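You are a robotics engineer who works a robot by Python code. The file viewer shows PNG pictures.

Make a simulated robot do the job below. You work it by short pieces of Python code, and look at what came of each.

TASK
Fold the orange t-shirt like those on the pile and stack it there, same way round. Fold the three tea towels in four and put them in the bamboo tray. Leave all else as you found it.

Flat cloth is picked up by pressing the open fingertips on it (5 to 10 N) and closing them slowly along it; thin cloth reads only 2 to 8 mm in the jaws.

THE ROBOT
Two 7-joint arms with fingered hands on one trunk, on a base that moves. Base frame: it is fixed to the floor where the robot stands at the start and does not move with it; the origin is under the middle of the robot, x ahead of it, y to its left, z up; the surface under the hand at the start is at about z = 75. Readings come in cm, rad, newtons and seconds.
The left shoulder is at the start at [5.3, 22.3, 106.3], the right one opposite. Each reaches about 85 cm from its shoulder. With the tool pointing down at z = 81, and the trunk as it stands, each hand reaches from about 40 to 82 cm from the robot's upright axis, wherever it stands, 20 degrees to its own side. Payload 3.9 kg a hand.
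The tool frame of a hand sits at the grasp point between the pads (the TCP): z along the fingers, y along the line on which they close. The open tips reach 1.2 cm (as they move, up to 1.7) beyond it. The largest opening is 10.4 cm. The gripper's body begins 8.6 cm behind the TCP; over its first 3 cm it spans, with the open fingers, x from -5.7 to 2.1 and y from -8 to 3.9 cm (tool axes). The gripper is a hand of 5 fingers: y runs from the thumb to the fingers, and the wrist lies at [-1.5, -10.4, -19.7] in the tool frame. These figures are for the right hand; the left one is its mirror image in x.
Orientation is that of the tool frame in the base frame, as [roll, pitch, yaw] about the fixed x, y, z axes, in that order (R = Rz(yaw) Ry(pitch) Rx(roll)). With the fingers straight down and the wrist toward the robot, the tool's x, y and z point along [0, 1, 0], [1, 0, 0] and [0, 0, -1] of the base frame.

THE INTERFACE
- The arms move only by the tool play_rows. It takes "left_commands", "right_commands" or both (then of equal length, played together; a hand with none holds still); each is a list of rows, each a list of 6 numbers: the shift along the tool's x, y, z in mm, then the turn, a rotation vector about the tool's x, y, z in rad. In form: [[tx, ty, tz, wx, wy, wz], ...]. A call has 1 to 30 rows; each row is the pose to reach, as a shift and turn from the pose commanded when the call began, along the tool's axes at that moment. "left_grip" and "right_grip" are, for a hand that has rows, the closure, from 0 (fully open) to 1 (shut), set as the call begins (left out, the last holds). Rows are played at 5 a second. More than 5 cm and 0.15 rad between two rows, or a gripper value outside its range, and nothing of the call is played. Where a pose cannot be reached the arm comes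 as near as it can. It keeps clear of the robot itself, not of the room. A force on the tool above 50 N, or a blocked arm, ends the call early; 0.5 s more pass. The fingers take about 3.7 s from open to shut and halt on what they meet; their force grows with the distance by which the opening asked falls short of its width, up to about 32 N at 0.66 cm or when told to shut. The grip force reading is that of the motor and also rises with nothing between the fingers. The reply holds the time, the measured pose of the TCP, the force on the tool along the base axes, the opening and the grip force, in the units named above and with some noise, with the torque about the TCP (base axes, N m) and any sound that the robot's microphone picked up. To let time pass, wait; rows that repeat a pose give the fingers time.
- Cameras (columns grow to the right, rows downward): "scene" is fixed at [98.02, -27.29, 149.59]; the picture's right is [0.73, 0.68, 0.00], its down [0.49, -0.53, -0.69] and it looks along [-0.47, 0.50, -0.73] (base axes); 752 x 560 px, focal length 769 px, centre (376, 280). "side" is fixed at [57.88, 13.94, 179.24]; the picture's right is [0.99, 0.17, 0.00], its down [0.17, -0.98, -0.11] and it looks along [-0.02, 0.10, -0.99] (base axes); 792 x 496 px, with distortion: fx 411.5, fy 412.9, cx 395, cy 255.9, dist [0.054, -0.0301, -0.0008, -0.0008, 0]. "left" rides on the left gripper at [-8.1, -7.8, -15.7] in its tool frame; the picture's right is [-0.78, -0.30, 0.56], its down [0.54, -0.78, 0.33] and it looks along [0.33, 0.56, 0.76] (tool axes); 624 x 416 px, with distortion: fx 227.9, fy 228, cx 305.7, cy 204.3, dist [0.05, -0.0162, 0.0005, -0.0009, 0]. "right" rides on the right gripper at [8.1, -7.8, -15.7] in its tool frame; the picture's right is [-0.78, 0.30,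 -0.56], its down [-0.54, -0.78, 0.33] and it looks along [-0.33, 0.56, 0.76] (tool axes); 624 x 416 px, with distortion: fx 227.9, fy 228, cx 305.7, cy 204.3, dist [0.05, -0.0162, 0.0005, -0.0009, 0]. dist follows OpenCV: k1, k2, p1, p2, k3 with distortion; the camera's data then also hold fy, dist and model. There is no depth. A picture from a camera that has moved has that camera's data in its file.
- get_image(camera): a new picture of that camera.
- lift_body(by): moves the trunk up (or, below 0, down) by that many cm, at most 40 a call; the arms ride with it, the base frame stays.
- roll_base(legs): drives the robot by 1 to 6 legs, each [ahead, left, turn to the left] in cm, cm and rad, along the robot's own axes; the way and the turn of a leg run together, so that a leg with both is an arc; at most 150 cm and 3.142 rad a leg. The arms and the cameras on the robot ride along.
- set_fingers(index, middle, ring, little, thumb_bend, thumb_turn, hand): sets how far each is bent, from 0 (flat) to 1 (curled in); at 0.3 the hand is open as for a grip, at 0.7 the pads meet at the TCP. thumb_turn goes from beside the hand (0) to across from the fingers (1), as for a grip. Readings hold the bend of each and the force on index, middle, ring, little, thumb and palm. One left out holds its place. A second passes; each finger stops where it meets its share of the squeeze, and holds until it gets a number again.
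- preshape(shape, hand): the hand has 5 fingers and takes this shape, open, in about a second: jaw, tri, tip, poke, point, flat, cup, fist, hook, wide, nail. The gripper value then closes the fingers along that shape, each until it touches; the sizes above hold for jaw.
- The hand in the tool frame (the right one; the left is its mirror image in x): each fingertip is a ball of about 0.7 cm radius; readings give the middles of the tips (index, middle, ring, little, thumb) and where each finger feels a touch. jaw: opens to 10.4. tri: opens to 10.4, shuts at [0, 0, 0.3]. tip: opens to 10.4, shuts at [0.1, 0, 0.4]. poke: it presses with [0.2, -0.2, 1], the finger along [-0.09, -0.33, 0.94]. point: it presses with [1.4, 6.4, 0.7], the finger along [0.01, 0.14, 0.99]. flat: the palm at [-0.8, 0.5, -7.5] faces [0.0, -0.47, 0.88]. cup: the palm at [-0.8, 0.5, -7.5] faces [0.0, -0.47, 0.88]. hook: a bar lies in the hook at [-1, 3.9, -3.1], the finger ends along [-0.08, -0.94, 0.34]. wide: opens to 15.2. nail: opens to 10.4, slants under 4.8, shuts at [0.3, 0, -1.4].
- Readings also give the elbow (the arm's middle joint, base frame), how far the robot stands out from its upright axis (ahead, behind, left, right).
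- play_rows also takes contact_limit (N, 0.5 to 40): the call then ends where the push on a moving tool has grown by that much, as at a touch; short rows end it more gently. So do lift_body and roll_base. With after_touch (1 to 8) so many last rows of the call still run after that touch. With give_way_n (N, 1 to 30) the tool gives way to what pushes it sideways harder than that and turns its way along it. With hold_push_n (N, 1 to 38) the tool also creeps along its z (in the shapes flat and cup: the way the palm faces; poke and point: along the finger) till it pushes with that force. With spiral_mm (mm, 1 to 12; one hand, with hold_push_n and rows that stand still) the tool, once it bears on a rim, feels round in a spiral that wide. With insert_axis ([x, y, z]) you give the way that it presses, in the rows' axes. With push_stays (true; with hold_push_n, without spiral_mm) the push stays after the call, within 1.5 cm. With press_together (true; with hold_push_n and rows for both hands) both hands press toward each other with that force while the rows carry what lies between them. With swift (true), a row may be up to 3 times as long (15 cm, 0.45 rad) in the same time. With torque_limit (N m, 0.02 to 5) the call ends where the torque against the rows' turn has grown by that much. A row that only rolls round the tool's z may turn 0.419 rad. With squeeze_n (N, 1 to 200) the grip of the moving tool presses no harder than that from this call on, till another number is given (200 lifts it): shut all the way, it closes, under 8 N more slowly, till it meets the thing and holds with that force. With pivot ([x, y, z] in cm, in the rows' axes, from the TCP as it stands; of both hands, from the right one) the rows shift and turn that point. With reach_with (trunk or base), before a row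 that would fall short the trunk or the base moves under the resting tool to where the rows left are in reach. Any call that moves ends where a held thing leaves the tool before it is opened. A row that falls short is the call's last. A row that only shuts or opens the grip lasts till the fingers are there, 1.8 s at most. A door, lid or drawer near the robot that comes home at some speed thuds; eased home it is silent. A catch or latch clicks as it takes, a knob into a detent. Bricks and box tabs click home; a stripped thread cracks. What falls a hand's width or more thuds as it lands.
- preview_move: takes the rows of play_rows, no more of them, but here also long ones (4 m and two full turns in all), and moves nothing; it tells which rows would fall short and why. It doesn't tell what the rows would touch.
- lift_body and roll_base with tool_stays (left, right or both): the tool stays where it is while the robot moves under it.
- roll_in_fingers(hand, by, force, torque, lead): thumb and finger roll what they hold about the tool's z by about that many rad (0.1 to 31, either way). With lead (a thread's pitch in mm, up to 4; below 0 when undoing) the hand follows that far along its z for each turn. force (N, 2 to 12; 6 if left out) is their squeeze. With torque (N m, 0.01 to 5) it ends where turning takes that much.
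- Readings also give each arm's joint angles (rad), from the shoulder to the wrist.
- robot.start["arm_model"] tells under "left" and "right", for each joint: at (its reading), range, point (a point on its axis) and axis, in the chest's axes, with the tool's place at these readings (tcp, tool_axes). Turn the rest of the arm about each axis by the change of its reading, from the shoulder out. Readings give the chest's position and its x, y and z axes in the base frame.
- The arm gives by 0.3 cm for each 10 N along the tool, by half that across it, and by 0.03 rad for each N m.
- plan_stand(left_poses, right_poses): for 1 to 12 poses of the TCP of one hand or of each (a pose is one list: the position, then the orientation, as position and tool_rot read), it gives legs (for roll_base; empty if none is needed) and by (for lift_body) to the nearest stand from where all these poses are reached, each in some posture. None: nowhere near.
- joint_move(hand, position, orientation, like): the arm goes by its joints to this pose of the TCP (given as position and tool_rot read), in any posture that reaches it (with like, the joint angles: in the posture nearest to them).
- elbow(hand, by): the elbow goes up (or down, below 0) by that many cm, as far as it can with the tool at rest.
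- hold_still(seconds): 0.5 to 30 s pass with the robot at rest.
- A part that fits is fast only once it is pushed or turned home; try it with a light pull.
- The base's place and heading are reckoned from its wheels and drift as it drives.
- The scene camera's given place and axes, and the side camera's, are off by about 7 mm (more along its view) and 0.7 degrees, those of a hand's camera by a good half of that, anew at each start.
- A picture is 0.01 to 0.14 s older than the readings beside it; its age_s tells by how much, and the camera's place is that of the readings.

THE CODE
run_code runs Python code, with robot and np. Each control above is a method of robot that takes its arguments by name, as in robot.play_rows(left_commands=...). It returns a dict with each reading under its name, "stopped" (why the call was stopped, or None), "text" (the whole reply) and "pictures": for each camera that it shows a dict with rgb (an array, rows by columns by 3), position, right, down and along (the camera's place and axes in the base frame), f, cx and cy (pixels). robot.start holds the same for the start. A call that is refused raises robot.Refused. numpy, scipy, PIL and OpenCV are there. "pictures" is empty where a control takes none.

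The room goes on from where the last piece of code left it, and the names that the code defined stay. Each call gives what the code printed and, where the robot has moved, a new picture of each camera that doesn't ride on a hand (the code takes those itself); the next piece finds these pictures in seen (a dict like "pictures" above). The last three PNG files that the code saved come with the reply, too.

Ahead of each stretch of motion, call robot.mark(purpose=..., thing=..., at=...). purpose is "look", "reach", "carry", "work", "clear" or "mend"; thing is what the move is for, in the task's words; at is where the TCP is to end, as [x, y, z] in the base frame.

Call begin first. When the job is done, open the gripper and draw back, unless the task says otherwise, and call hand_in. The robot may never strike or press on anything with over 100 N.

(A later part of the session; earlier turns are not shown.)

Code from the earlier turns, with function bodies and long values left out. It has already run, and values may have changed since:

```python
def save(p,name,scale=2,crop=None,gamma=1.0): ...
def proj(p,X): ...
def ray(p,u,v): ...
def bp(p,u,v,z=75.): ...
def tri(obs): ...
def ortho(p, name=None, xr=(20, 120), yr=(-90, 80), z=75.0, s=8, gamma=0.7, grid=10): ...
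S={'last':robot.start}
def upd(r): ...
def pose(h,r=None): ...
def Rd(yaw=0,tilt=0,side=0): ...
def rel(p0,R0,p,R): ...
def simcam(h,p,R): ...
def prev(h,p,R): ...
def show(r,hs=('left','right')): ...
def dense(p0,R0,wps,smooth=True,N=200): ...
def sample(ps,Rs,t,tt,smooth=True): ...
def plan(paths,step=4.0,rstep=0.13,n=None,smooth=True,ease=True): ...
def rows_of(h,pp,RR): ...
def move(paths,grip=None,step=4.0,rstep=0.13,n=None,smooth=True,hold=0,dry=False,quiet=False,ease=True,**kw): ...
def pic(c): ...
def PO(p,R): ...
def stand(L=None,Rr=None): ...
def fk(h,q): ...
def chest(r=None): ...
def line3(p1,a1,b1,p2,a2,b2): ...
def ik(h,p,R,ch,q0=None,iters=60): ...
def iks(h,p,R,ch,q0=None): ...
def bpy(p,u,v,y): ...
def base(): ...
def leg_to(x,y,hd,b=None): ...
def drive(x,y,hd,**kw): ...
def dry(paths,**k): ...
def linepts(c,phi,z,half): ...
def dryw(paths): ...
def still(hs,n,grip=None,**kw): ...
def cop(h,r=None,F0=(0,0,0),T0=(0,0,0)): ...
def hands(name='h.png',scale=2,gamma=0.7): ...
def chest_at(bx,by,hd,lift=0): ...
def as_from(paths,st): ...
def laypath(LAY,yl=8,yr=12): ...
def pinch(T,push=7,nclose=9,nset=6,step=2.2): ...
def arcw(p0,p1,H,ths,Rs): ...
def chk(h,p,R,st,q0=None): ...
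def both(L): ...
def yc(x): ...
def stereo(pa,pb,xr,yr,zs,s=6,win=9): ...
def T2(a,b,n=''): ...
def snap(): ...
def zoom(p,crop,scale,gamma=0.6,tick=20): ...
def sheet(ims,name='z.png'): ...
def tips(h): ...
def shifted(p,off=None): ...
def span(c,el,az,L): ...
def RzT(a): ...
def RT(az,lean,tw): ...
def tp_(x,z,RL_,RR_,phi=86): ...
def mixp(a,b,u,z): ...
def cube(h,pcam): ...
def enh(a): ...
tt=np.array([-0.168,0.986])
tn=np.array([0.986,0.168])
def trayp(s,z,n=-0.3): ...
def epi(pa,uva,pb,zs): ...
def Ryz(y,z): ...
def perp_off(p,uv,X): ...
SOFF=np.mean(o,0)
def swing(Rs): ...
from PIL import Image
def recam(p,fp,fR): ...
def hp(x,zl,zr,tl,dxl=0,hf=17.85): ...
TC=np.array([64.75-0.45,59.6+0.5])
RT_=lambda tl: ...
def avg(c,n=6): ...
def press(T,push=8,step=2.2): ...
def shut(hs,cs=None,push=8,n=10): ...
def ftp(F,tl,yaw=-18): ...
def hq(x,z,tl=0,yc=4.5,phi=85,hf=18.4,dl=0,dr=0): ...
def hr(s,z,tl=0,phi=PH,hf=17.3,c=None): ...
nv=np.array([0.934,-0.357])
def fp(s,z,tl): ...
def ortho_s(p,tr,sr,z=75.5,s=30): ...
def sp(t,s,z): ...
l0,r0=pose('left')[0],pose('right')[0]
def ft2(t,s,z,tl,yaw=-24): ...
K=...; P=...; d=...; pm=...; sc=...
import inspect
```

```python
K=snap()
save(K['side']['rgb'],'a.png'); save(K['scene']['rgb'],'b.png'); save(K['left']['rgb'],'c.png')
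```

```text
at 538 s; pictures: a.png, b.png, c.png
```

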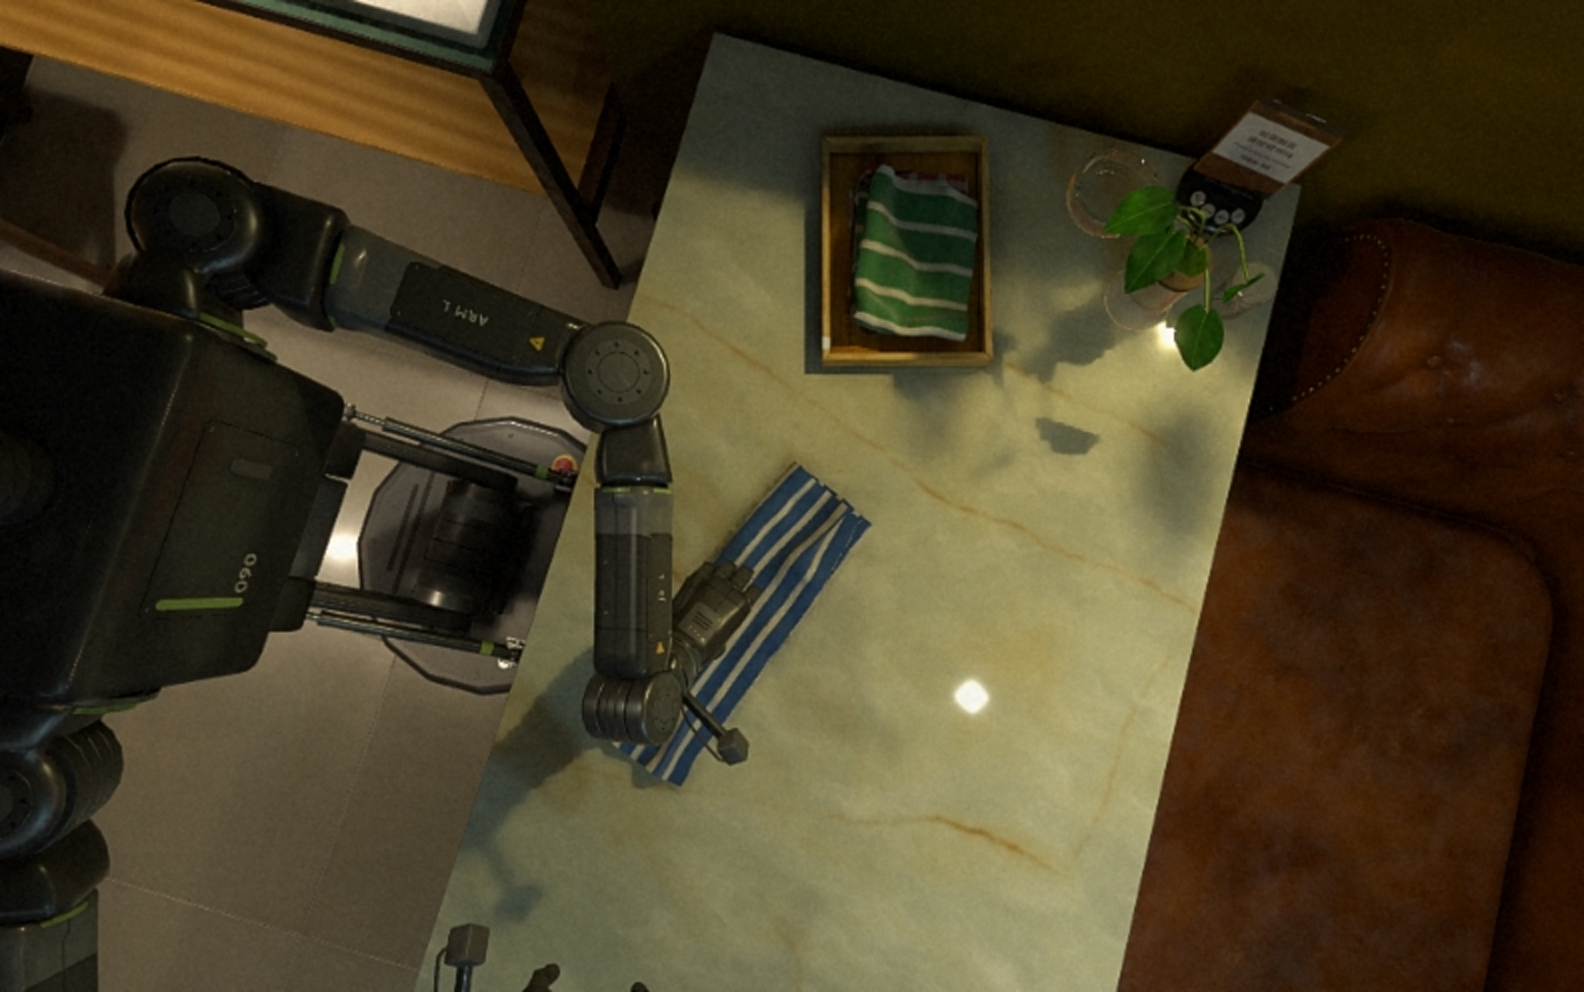

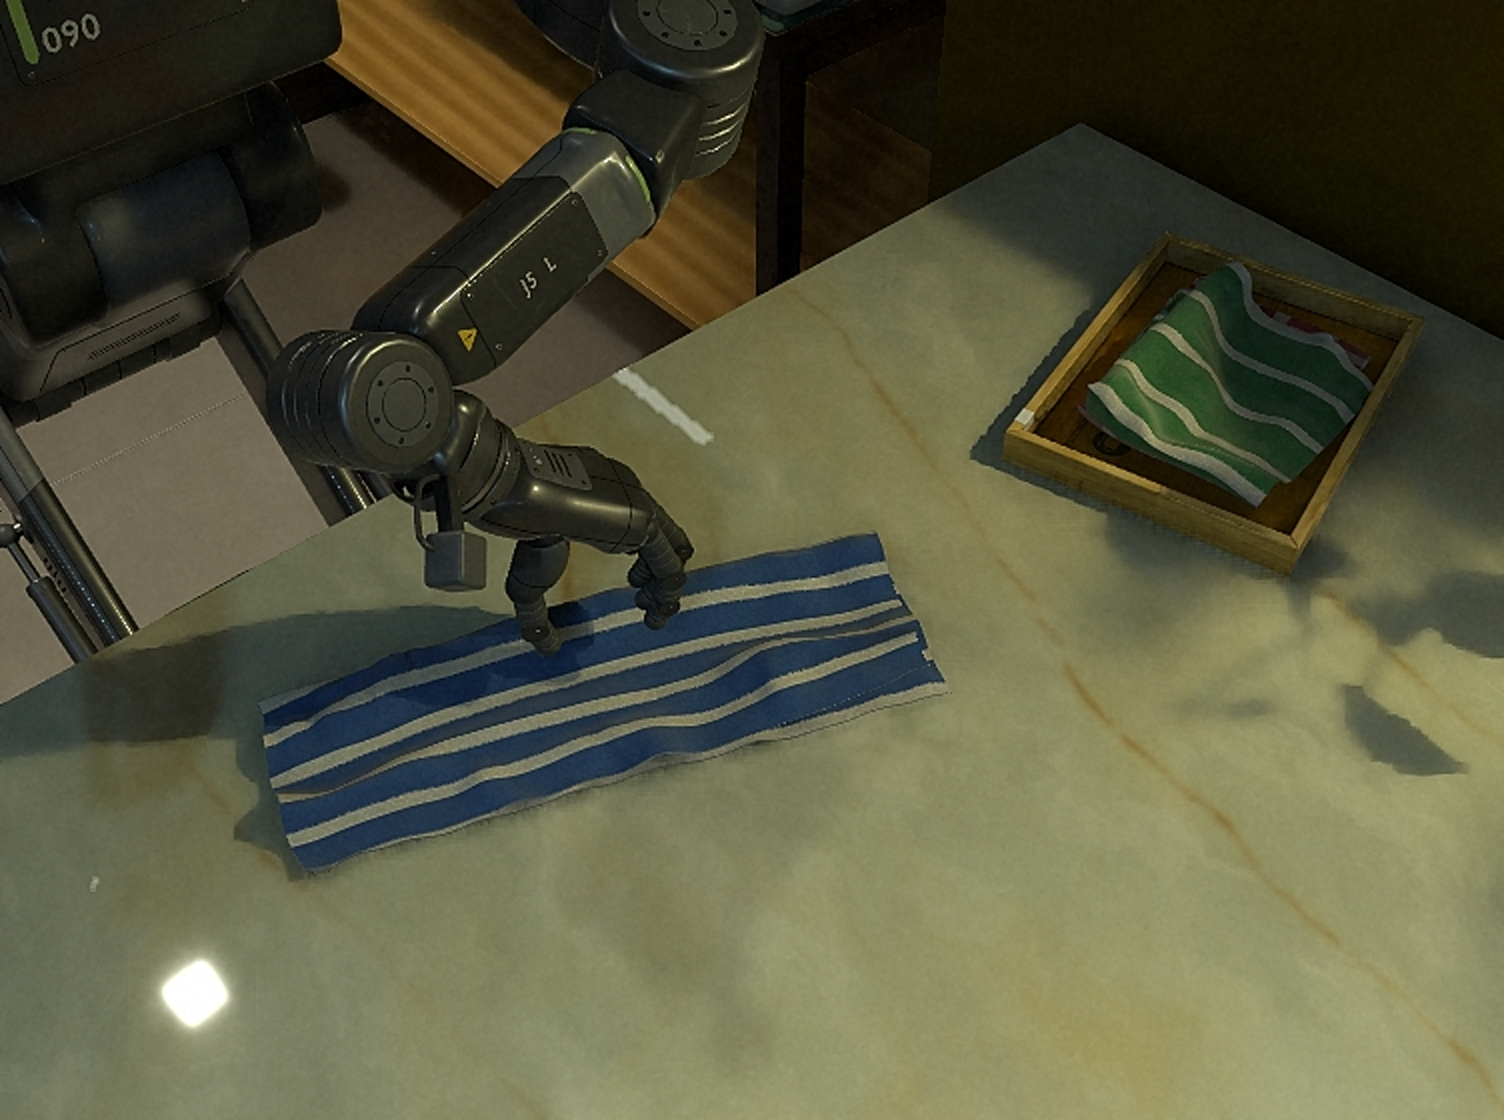

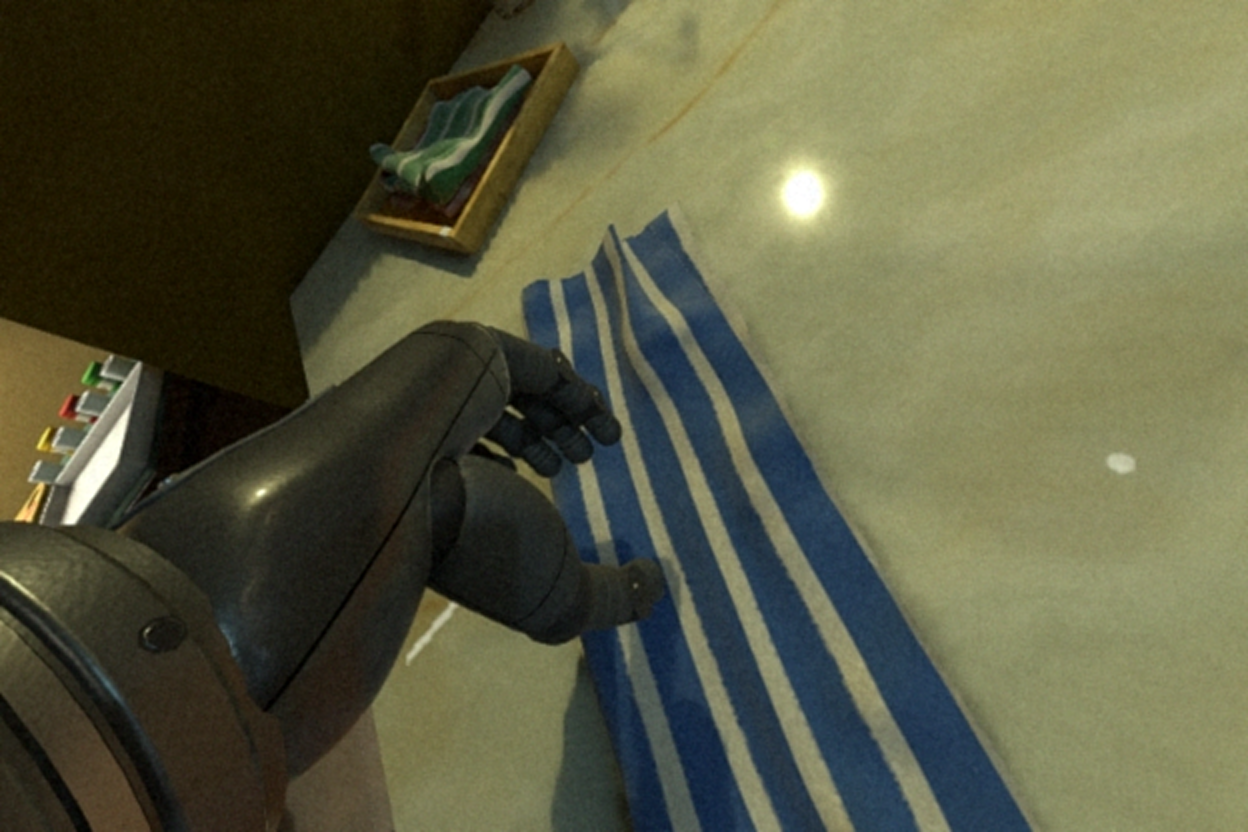

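```python
robot.mark(purpose='reach',thing='blue tea towel, middle of the folded strip',at=[float(pm[0]),float(pm[1]),76.3])
cs=press({'left':(np.r_[pm,77.5],Rd(64.5,0,0))})
if cs is not None and abs(cs['left'][1])<2.6:
    r=shut(['left'],cs,n=11)
    print(r['left_finger_force'])
K=snap()
save(K['left']['rgb'],'c.png')
```

```text
t 540.5 stopped: None
  left [50.17, 10.7, 76.31] [3.142, 0.002, 2.7] F [0.5, -0.5, 8.3] open 5.04 gf 0.1 ff [0.0, 0.1, 0.0, 0.0, 0.0, 0.0]
cop {'left': array([ 0.2, -0.9,  0. ])}
t 545.5 stopped: None
  left [50.21, 10.64, 76.33] [-3.14, 0.0, 2.7] F [1.0, -0.7, 8.9] open 0.0 gf 32.0 ff [0.0, 0.0, 0.1, 0.0, 0.0, 0.1]
left [[-0.63, 0.62, 0.33], [1.29, 0.29, 0.4], [2.82, -0.01, 0.15], [4.33, 0.14, -1.21], [0.01, -0.91, 0.16]] [0.7, 0.71, 0.72, 0.72, 0.68, 1.0]
32.0
at 546 s; pictures: scene, side, c.png
```

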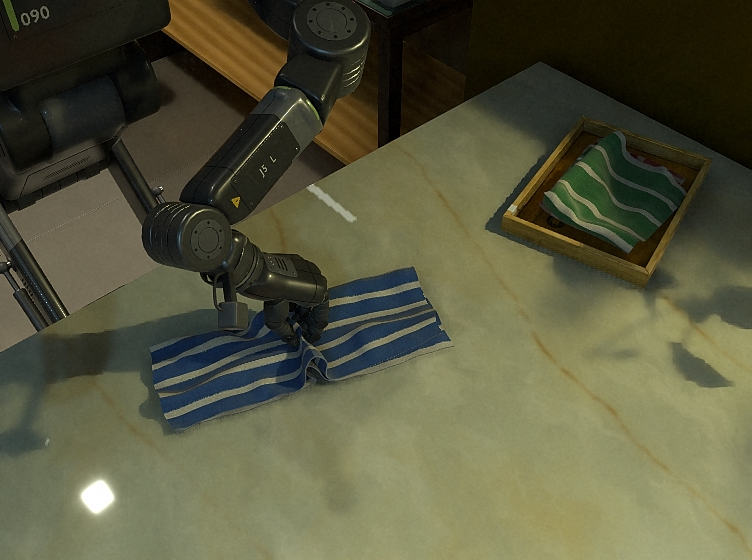

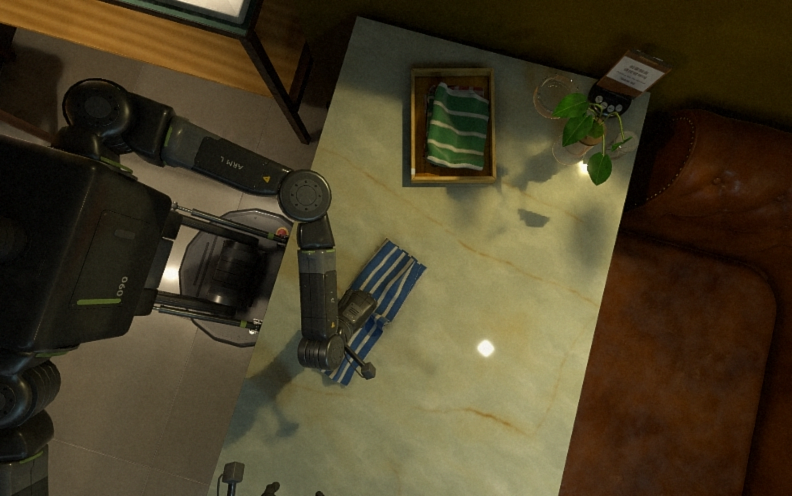

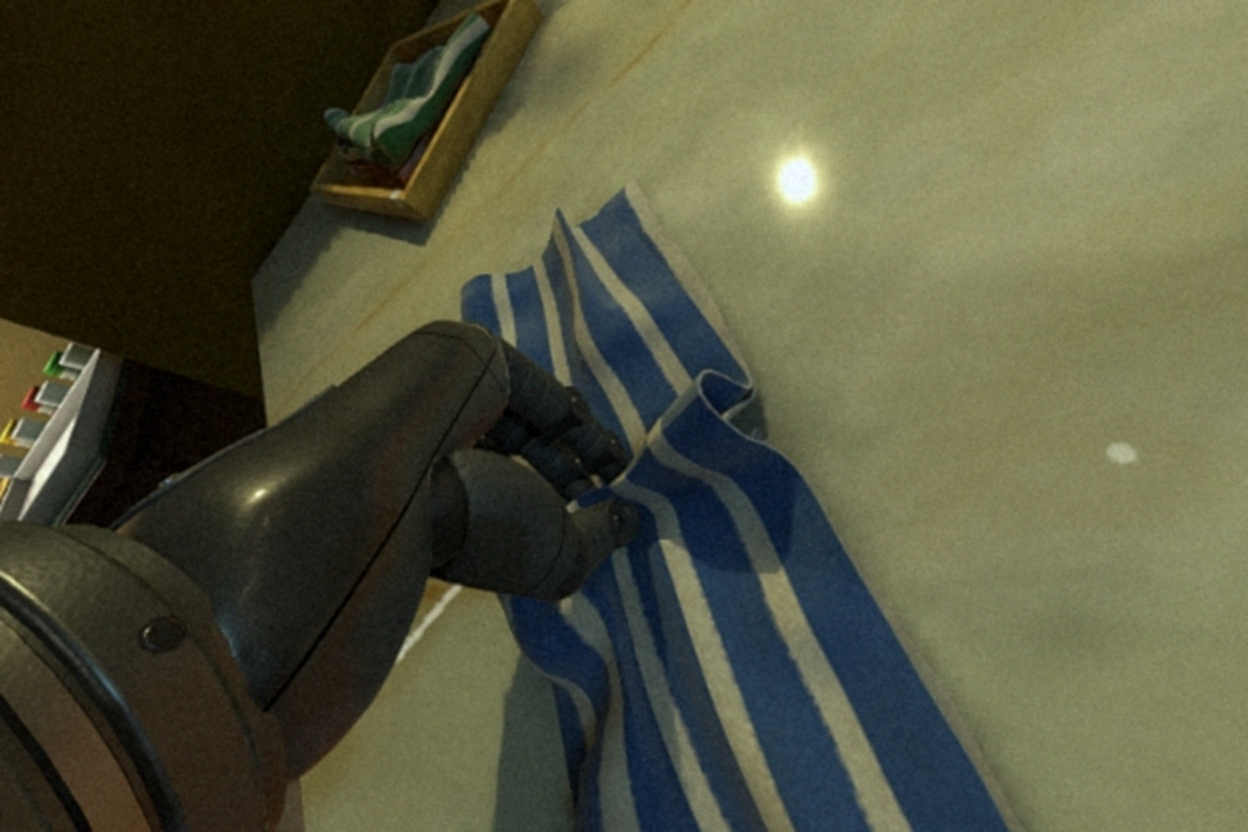

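```python
p,R=pose('left')
path={'left':[(np.r_[p[:2],80],Rd(64.5,0,0)),(np.r_[p[:2],90],Rd(64.5,0,0)),(np.r_[p[:2]+[0.5,1],100],Rd(62,0,0))]}
d=dry(path,step=2.5); print(d)
if 'every' in d:
    robot.mark(purpose='work',thing='blue tea towel, second fold',at=[float(p[0]+0.5),float(p[1]+1),100])
    r=move(path,step=2.2)
    print(r['left_fingertips'],r['left_finger_force'])
K=snap()
sheet([zoom(K['scene'],(120,120,480,440),3),zoom(K['left'],(150,80,500,400),3)])
```

```text
[12] every row is in reach
t 548.7 stopped: None
  left [50.62, 11.74, 99.62] [-3.14, -0.003, 2.651] F [0.6, -0.2, -0.1] open 0.0 gf 32.0 ff [0.1, 0.0, 0.0, 0.1, 0.0, 0.0]
[[-0.63, 0.62, 0.33], [1.1, 0.34, 0.5], [2.82, -0.01, 0.15], [4.33, 0.14, -1.21], [0.01, -0.91, 0.16]] 32.0
at 549 s; pictures: scene, side
```

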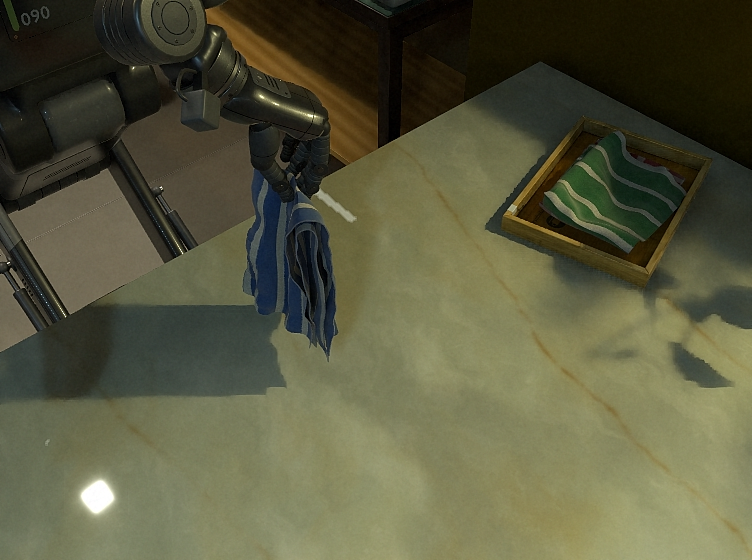

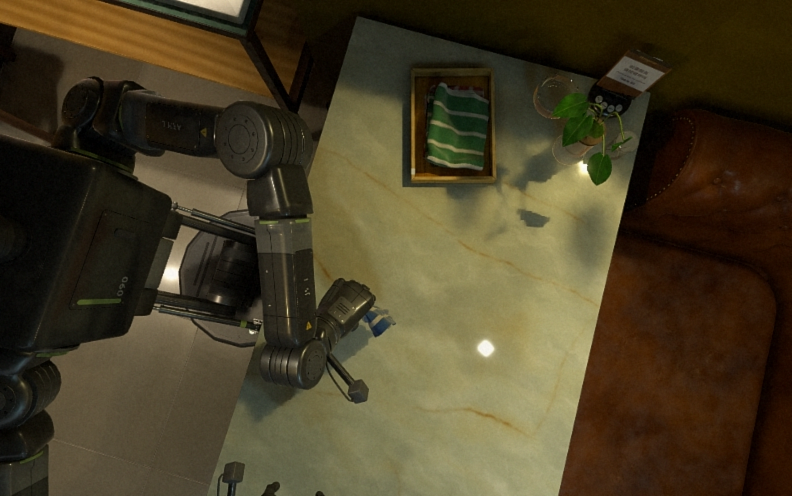

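View z.png

```text
The path z.png is not an absolute path, it should start with `/`. Maybe you meant /z.png?
```

```python
sheet([zoom(K['scene'],(200,120,420,400),4),zoom(K['left'],(200,140,480,400),4)],'z2.png')
save(K['right'],'r.png',gamma=0.7)
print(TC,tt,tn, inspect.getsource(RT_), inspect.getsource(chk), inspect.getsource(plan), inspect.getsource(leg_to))
print(S['last']['left_joints'] if 'left_joints' in S['last'] else S['last'].keys())
```

```text
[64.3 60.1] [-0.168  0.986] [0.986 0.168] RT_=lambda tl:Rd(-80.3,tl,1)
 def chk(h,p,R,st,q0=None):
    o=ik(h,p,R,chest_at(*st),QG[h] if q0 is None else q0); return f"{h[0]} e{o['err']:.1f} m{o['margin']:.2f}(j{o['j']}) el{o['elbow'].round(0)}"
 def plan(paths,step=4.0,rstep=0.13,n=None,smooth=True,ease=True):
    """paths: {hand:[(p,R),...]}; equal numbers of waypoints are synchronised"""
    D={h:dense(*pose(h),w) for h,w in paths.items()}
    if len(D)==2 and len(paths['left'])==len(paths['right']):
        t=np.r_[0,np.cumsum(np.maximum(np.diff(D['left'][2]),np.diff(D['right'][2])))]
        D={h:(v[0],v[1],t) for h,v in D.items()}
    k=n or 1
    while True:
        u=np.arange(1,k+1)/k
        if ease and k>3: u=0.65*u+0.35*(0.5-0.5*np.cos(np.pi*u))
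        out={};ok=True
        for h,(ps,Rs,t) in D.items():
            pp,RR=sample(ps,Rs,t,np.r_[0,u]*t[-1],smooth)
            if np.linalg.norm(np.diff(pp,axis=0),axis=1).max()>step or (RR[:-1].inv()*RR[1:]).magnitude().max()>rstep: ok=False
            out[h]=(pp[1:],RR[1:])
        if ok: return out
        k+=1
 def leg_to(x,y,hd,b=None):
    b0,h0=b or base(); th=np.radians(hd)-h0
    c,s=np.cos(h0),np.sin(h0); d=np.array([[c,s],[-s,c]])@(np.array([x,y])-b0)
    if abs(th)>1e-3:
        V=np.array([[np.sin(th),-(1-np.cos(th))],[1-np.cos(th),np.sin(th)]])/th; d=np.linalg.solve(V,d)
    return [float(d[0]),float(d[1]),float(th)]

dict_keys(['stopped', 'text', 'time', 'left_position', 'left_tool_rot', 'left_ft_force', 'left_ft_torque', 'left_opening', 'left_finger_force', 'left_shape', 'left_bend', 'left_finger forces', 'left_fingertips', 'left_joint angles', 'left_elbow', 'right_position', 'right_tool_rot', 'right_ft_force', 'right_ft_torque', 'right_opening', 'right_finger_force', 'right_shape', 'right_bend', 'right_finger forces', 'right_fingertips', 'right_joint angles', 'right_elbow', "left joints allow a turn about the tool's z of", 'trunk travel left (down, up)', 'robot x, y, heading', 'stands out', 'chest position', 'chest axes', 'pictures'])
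at 549 s; pictures: r.png
```

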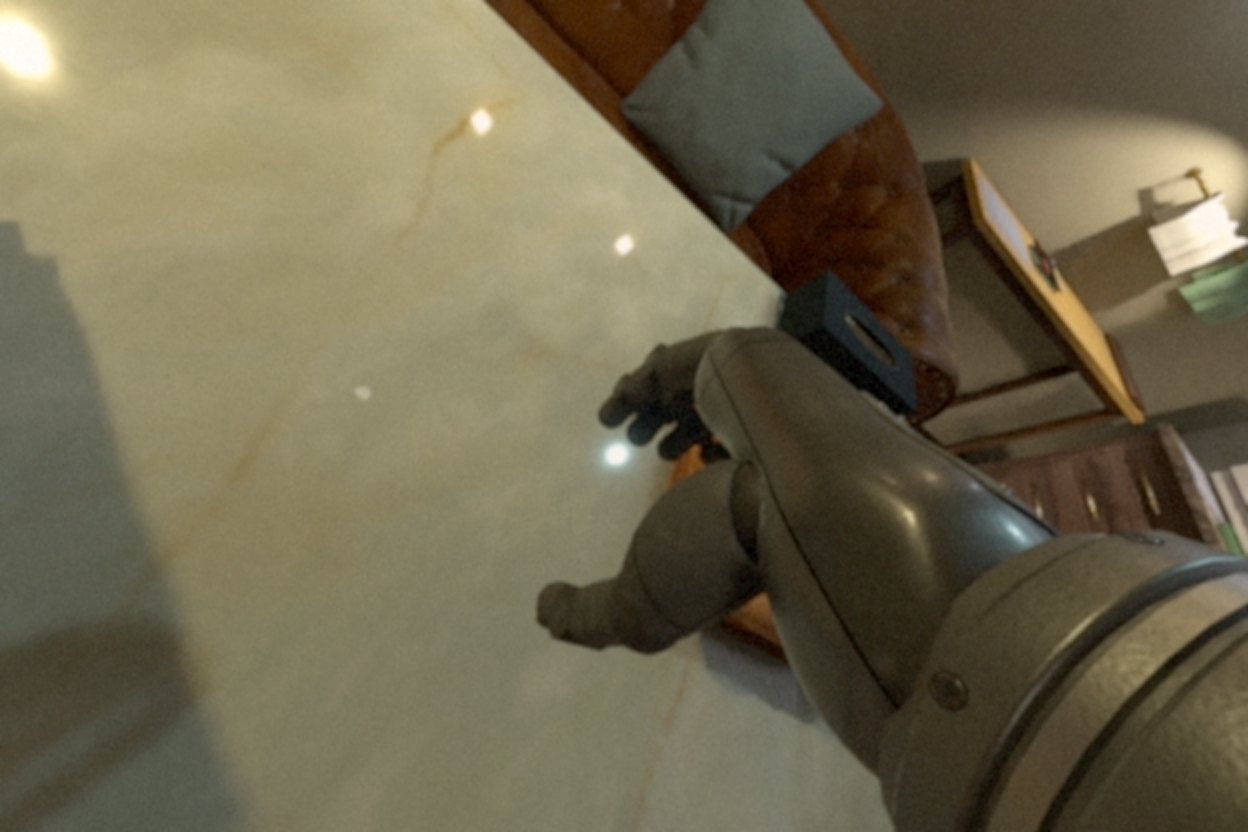

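```python
import os
print(os.getcwd(), [ (f,os.path.getsize(f)) for f in os.listdir('.') if f.endswith('.png')][:40])
Image.fromarray(zoom(K['scene'],(200,120,420,400),3)).save('s1.png')
Image.fromarray(zoom(K['left'],(200,140,480,400),3)).save('s2.png')
print(S['last']['left_joint angles'], S['last']['left_elbow'], S['last']['chest position'], S['last']['stands out'])
```

```text
/workdir/runs/start0 [('o3.png', 493852), ('r.png', 936562), ('a2.png', 856990), ('a.png', 1501061), ('side2.png', 757885), ('c.png', 1071814), ('h.png', 1104336), ('scene.png', 902664), ('o1.png', 772008), ('right0.png', 312121), ('z.png', 1775239), ('b2.png', 1538345), ('left.png', 1159381), ('o2.png', 830487), ('z2.png', 1683656), ('side.png', 875959), ('b.png', 1686493), ('right.png', 640569)]
[2.039, 0.038, -1.915, 1.435, 1.614, -1.826, 2.438] [36.4, 32.0, 125.9] [0.2, 13.33, 114.0] [54.0, 39.0, 28.0, 61.0]
at 549 s; pictures: s1.png, s2.png
```

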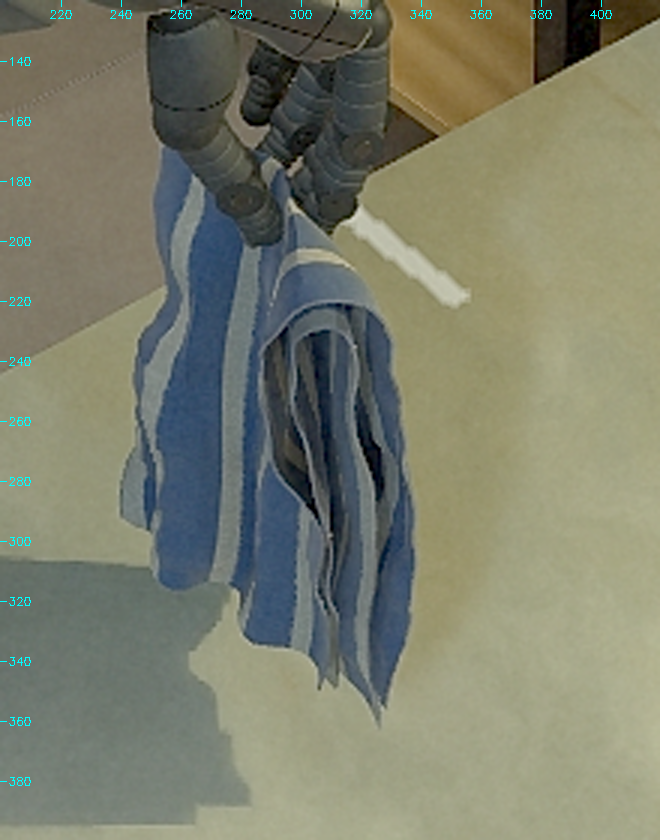

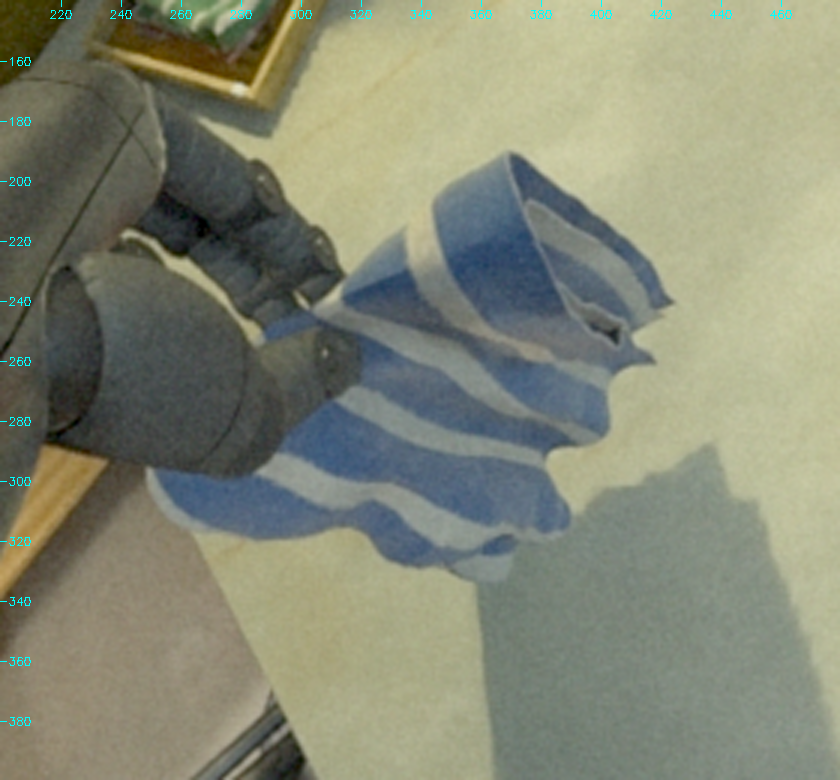

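```python
p,R=pose('left')
tgt=trayp(-10,104.5,-0.4)-np.array([8.9,12.5,0])
print(tgt)
yaws=[62,25,-10,-45,-80.3]
wps=[]
for i,y in enumerate(yaws[1:],1):
    u=i/4
    wps.append((p*(1-u)+tgt*u+np.array([2.0*np.sin(np.pi*u),0,0]),Rd(y,-15*u,1*u)))
path={'left':wps}
print(dry(path,step=3,rstep=0.11))
```

```text
[ 56.6856  37.6728 104.5   ]
[28] every row is in reach
at 552 s; pictures: scene, side
```

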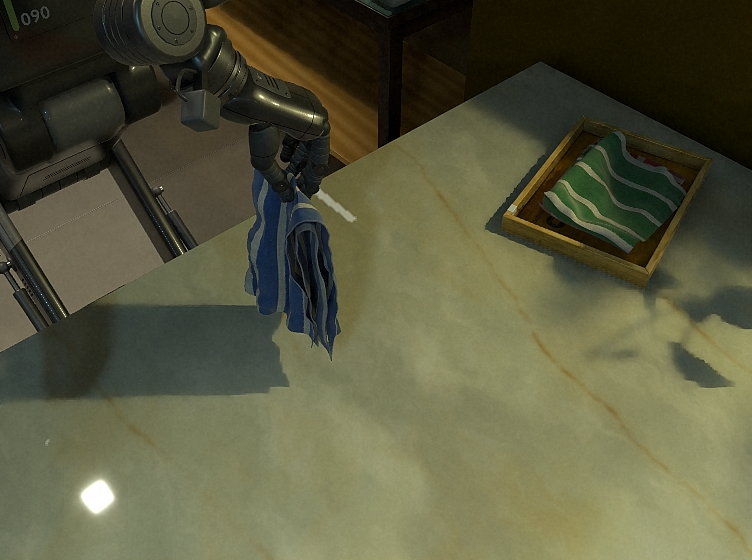

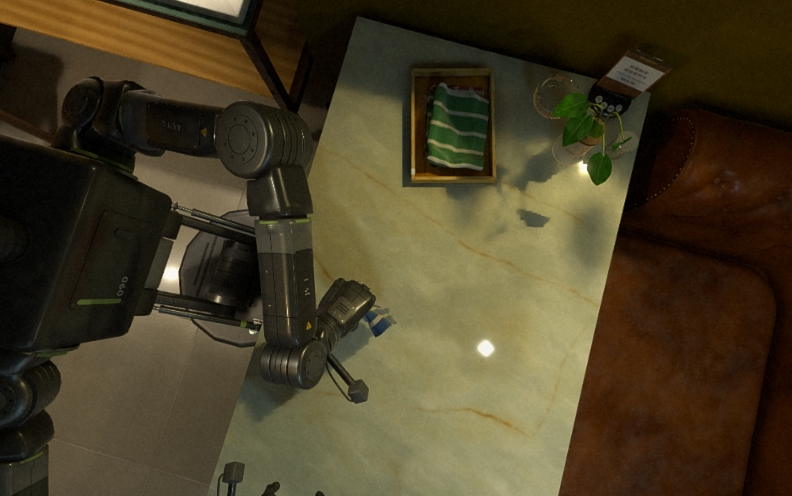

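```python
robot.mark(purpose='carry',thing='blue tea towel to the bamboo tray',at=[float(v) for v in trayp(-10,104.5,-0.4)])
r=move(path,step=3,rstep=0.11)
print(r['left_fingertips'],r['left_finger_force'],r['left_elbow'],r['left_joint angles'],r['stands out'])
K=snap()
Image.fromarray(zoom(K['left'],(150,100,520,410),3)).save('s2.png')
```

```text
t 558.4 stopped: None
  left [56.72, 37.73, 104.48] [-2.885, -0.017, 0.163] F [-0.2, -0.4, 0.5] open 0.0 gf 32.3 ff [0.0, 0.0, 0.1, 0.1, 0.0, 0.0]
[[-0.66, 0.57, 0.41], [1.1, 0.34, 0.5], [2.8, -0.15, 0.08], [4.33, 0.14, -1.21], [-0.11, -0.86, 0.19]] 32.3 [30.3, 56.5, 120.5] [1.941, 0.845, -1.662, 1.285, 2.011, -1.487, -0.86] [60.0, 39.0, 52.0, 61.0]
at 559 s; pictures: scene, side, s2.png
```

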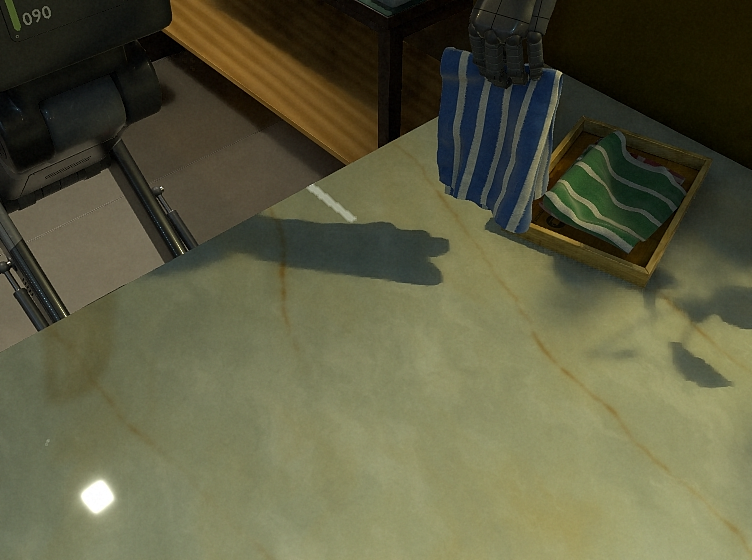

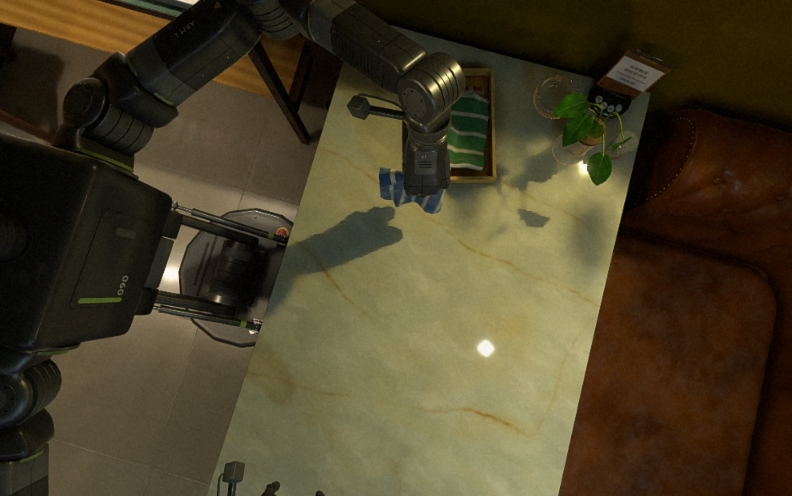

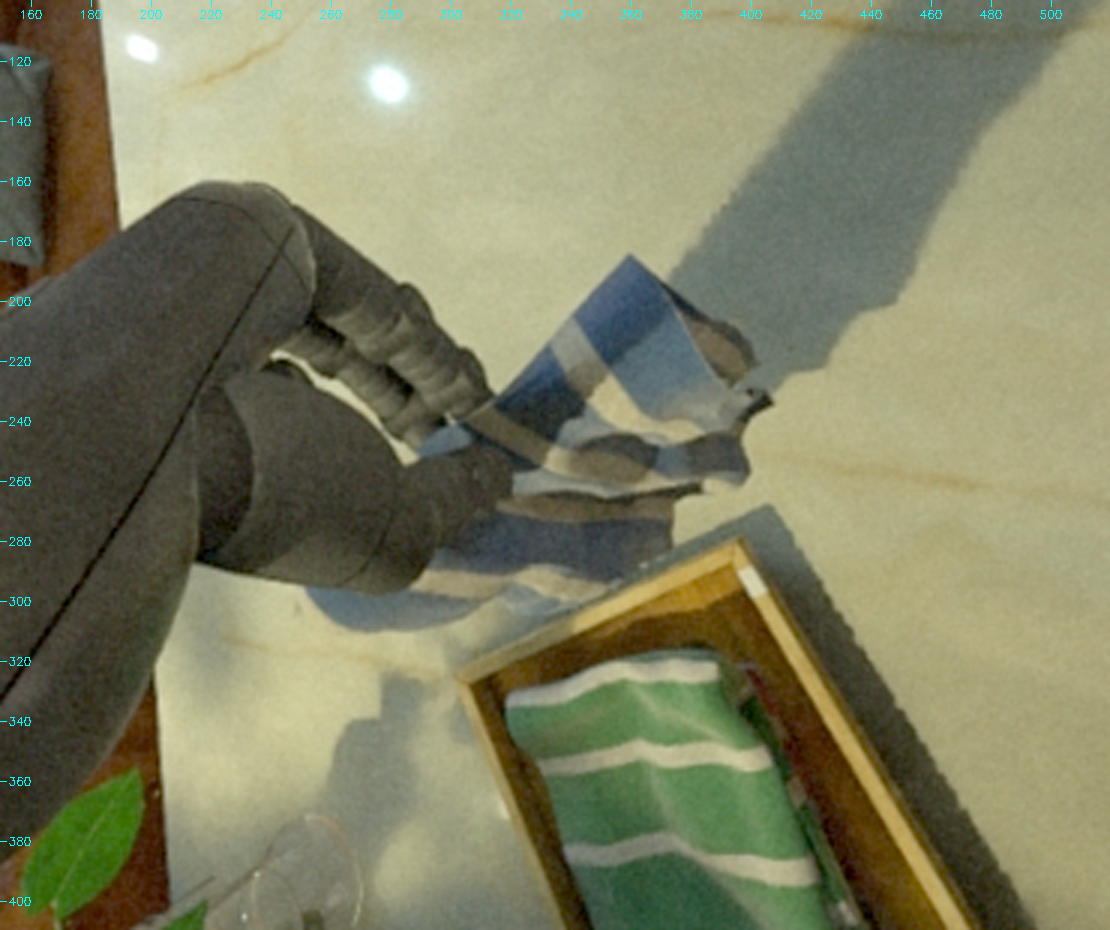

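```python
def traypath(dz=2.5,n=-0.4):
    A=[(trayp(-4,104.5,n),RT_(-20)),(trayp(11.3,99.5+dz+0.8,n),RT_(-25))]
    B=[(trayp(10.7,94.9+dz,n),RT_(-25)),(trayp(5.5,89.6+dz,n),RT_(-23)),(trayp(-1.8,83.8+dz,n),RT_(-20)),(trayp(-8.0,80.0+dz,n),RT_(-17))]
    return A,B
A,B=traypath()
print(dry({'left':A+B},step=3))
for st in [(1.09,13.49,-4.9,7),(10,26,-5,7),(7,22,-5,7)]:
    try:
        print(st,[chk('left',p_,R_,st,np.array(S['last']['left_joint angles'])) for p_,R_ in A+B])
    except Exception as e: print(e)
```

```text
[34] left hand would fall short: row 9, 10, 11, 12, 13, 14, 15, 16, 17, 18, 19, 20, 21, 22, 23, 24, 25, 26, 27, 28, 29, 30 (row 9: joint 4 at its end (1 is at the shoulder); short by 1.1 cm and 0.0 rad; the last pose is in reach with the trunk moved by -15.0 cm; with reach_with the robot looks for a place from which the rows are in r
(1.09, 13.49, -4.9, 7) ['l e2.0 m0.05(j4) el[ 37.  47. 120.]', 'l e6.8 m0.31(j6) el[ 31.  56. 120.]', 'l e5.7 m0.32(j4) el[ 32.  56. 117.]', 'l e3.5 m0.32(j4) el[ 33.  54. 115.]', 'l e1.6 m0.32(j4) el[ 35.  52. 112.]', 'l e0.5 m0.17(j4) el[ 37.  47. 109.]']
(10, 26, -5, 7) ['l e0.0 m0.48(j6) el[ 38.  71. 122.]', 'l e0.0 m0.42(j6) el[ 33.  74. 122.]', 'l e0.0 m0.48(j6) el[ 33.  75. 118.]', 'l e0.0 m0.61(j6) el[ 34.  75. 116.]', 'l e0.0 m0.79(j6) el[ 37.  73. 114.]', 'l e0.0 m0.79(j3) el[ 40.  70. 112.]']
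(7, 22, -5, 7) ['l e0.0 m0.48(j6) el[ 36.  65. 123.]', 'l e0.0 m0.38(j6) el[ 33.  68. 122.]', 'l e0.0 m0.47(j6) el[ 33.  69. 119.]', 'l e0.0 m0.56(j6) el[ 34.  69. 115.]', 'l e0.0 m0.73(j6) el[ 35.  67. 113.]', 'l e0.0 m0.82(j3) el[ 37.  65. 111.]']
at 560 s; pictures: scene, side
```

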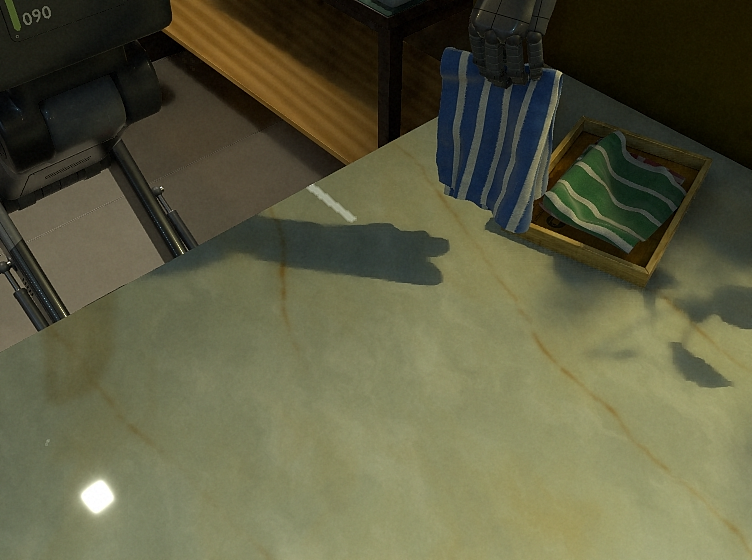

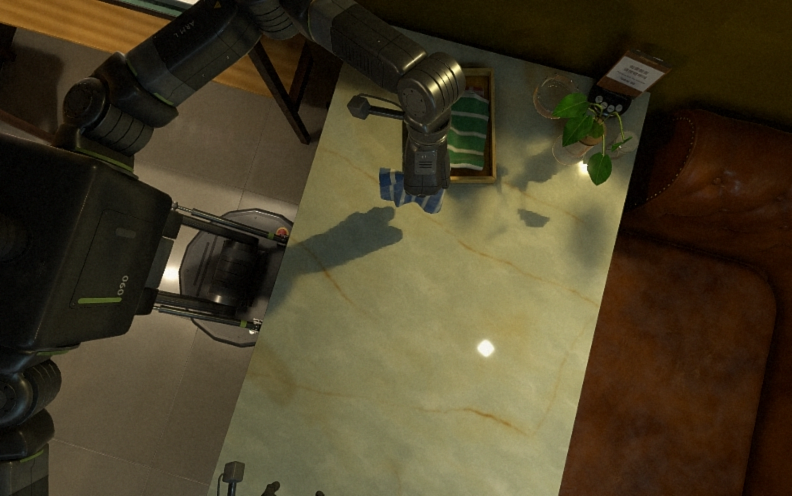

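```python
r=drive(8.8,24.3,-5)
print(r['left_fingertips'],r['left_elbow'])
K=snap()
Image.fromarray(zoom(K['left'],(150,100,520,410),3)).save('s2.png')
Image.fromarray(zoom(K['side'],(340,20,560,220),5)).save('s1.png')
print(cube('left',K['left']), proj(K['side'],cube('left',K['left'])))
```

```text
t 561.8 stopped: None
  left [64.59, 48.31, 104.42] [-2.885, -0.015, 0.162] F [-0.4, -0.3, 0.5] open 0.0 gf 31.6 ff [0.0, 0.1, 0.1, 0.0, 0.0, 0.0]
  right [52.77, -14.32, 95.02] [3.142, 0.002, 1.478] F [-0.1, -0.7, -0.9] open 6.76 gf 0.1 ff [0.0, 0.0, 0.0, 0.1, 0.0, 0.0]
  base [8.75, 24.43, -0.096] chest [8.06, 24.21, 113.96]
[[-0.66, 0.57, 0.41], [1.1, 0.34, 0.5], [2.8, -0.15, 0.08], [4.33, 0.14, -1.21], [-0.11, -0.86, 0.19]] [38.3, 67.1, 120.4]
[ 55.19495  50.92765 122.8789 ] [420.01095018  40.95431825]
at 562 s; pictures: scene, side, s2.png, s1.png
```

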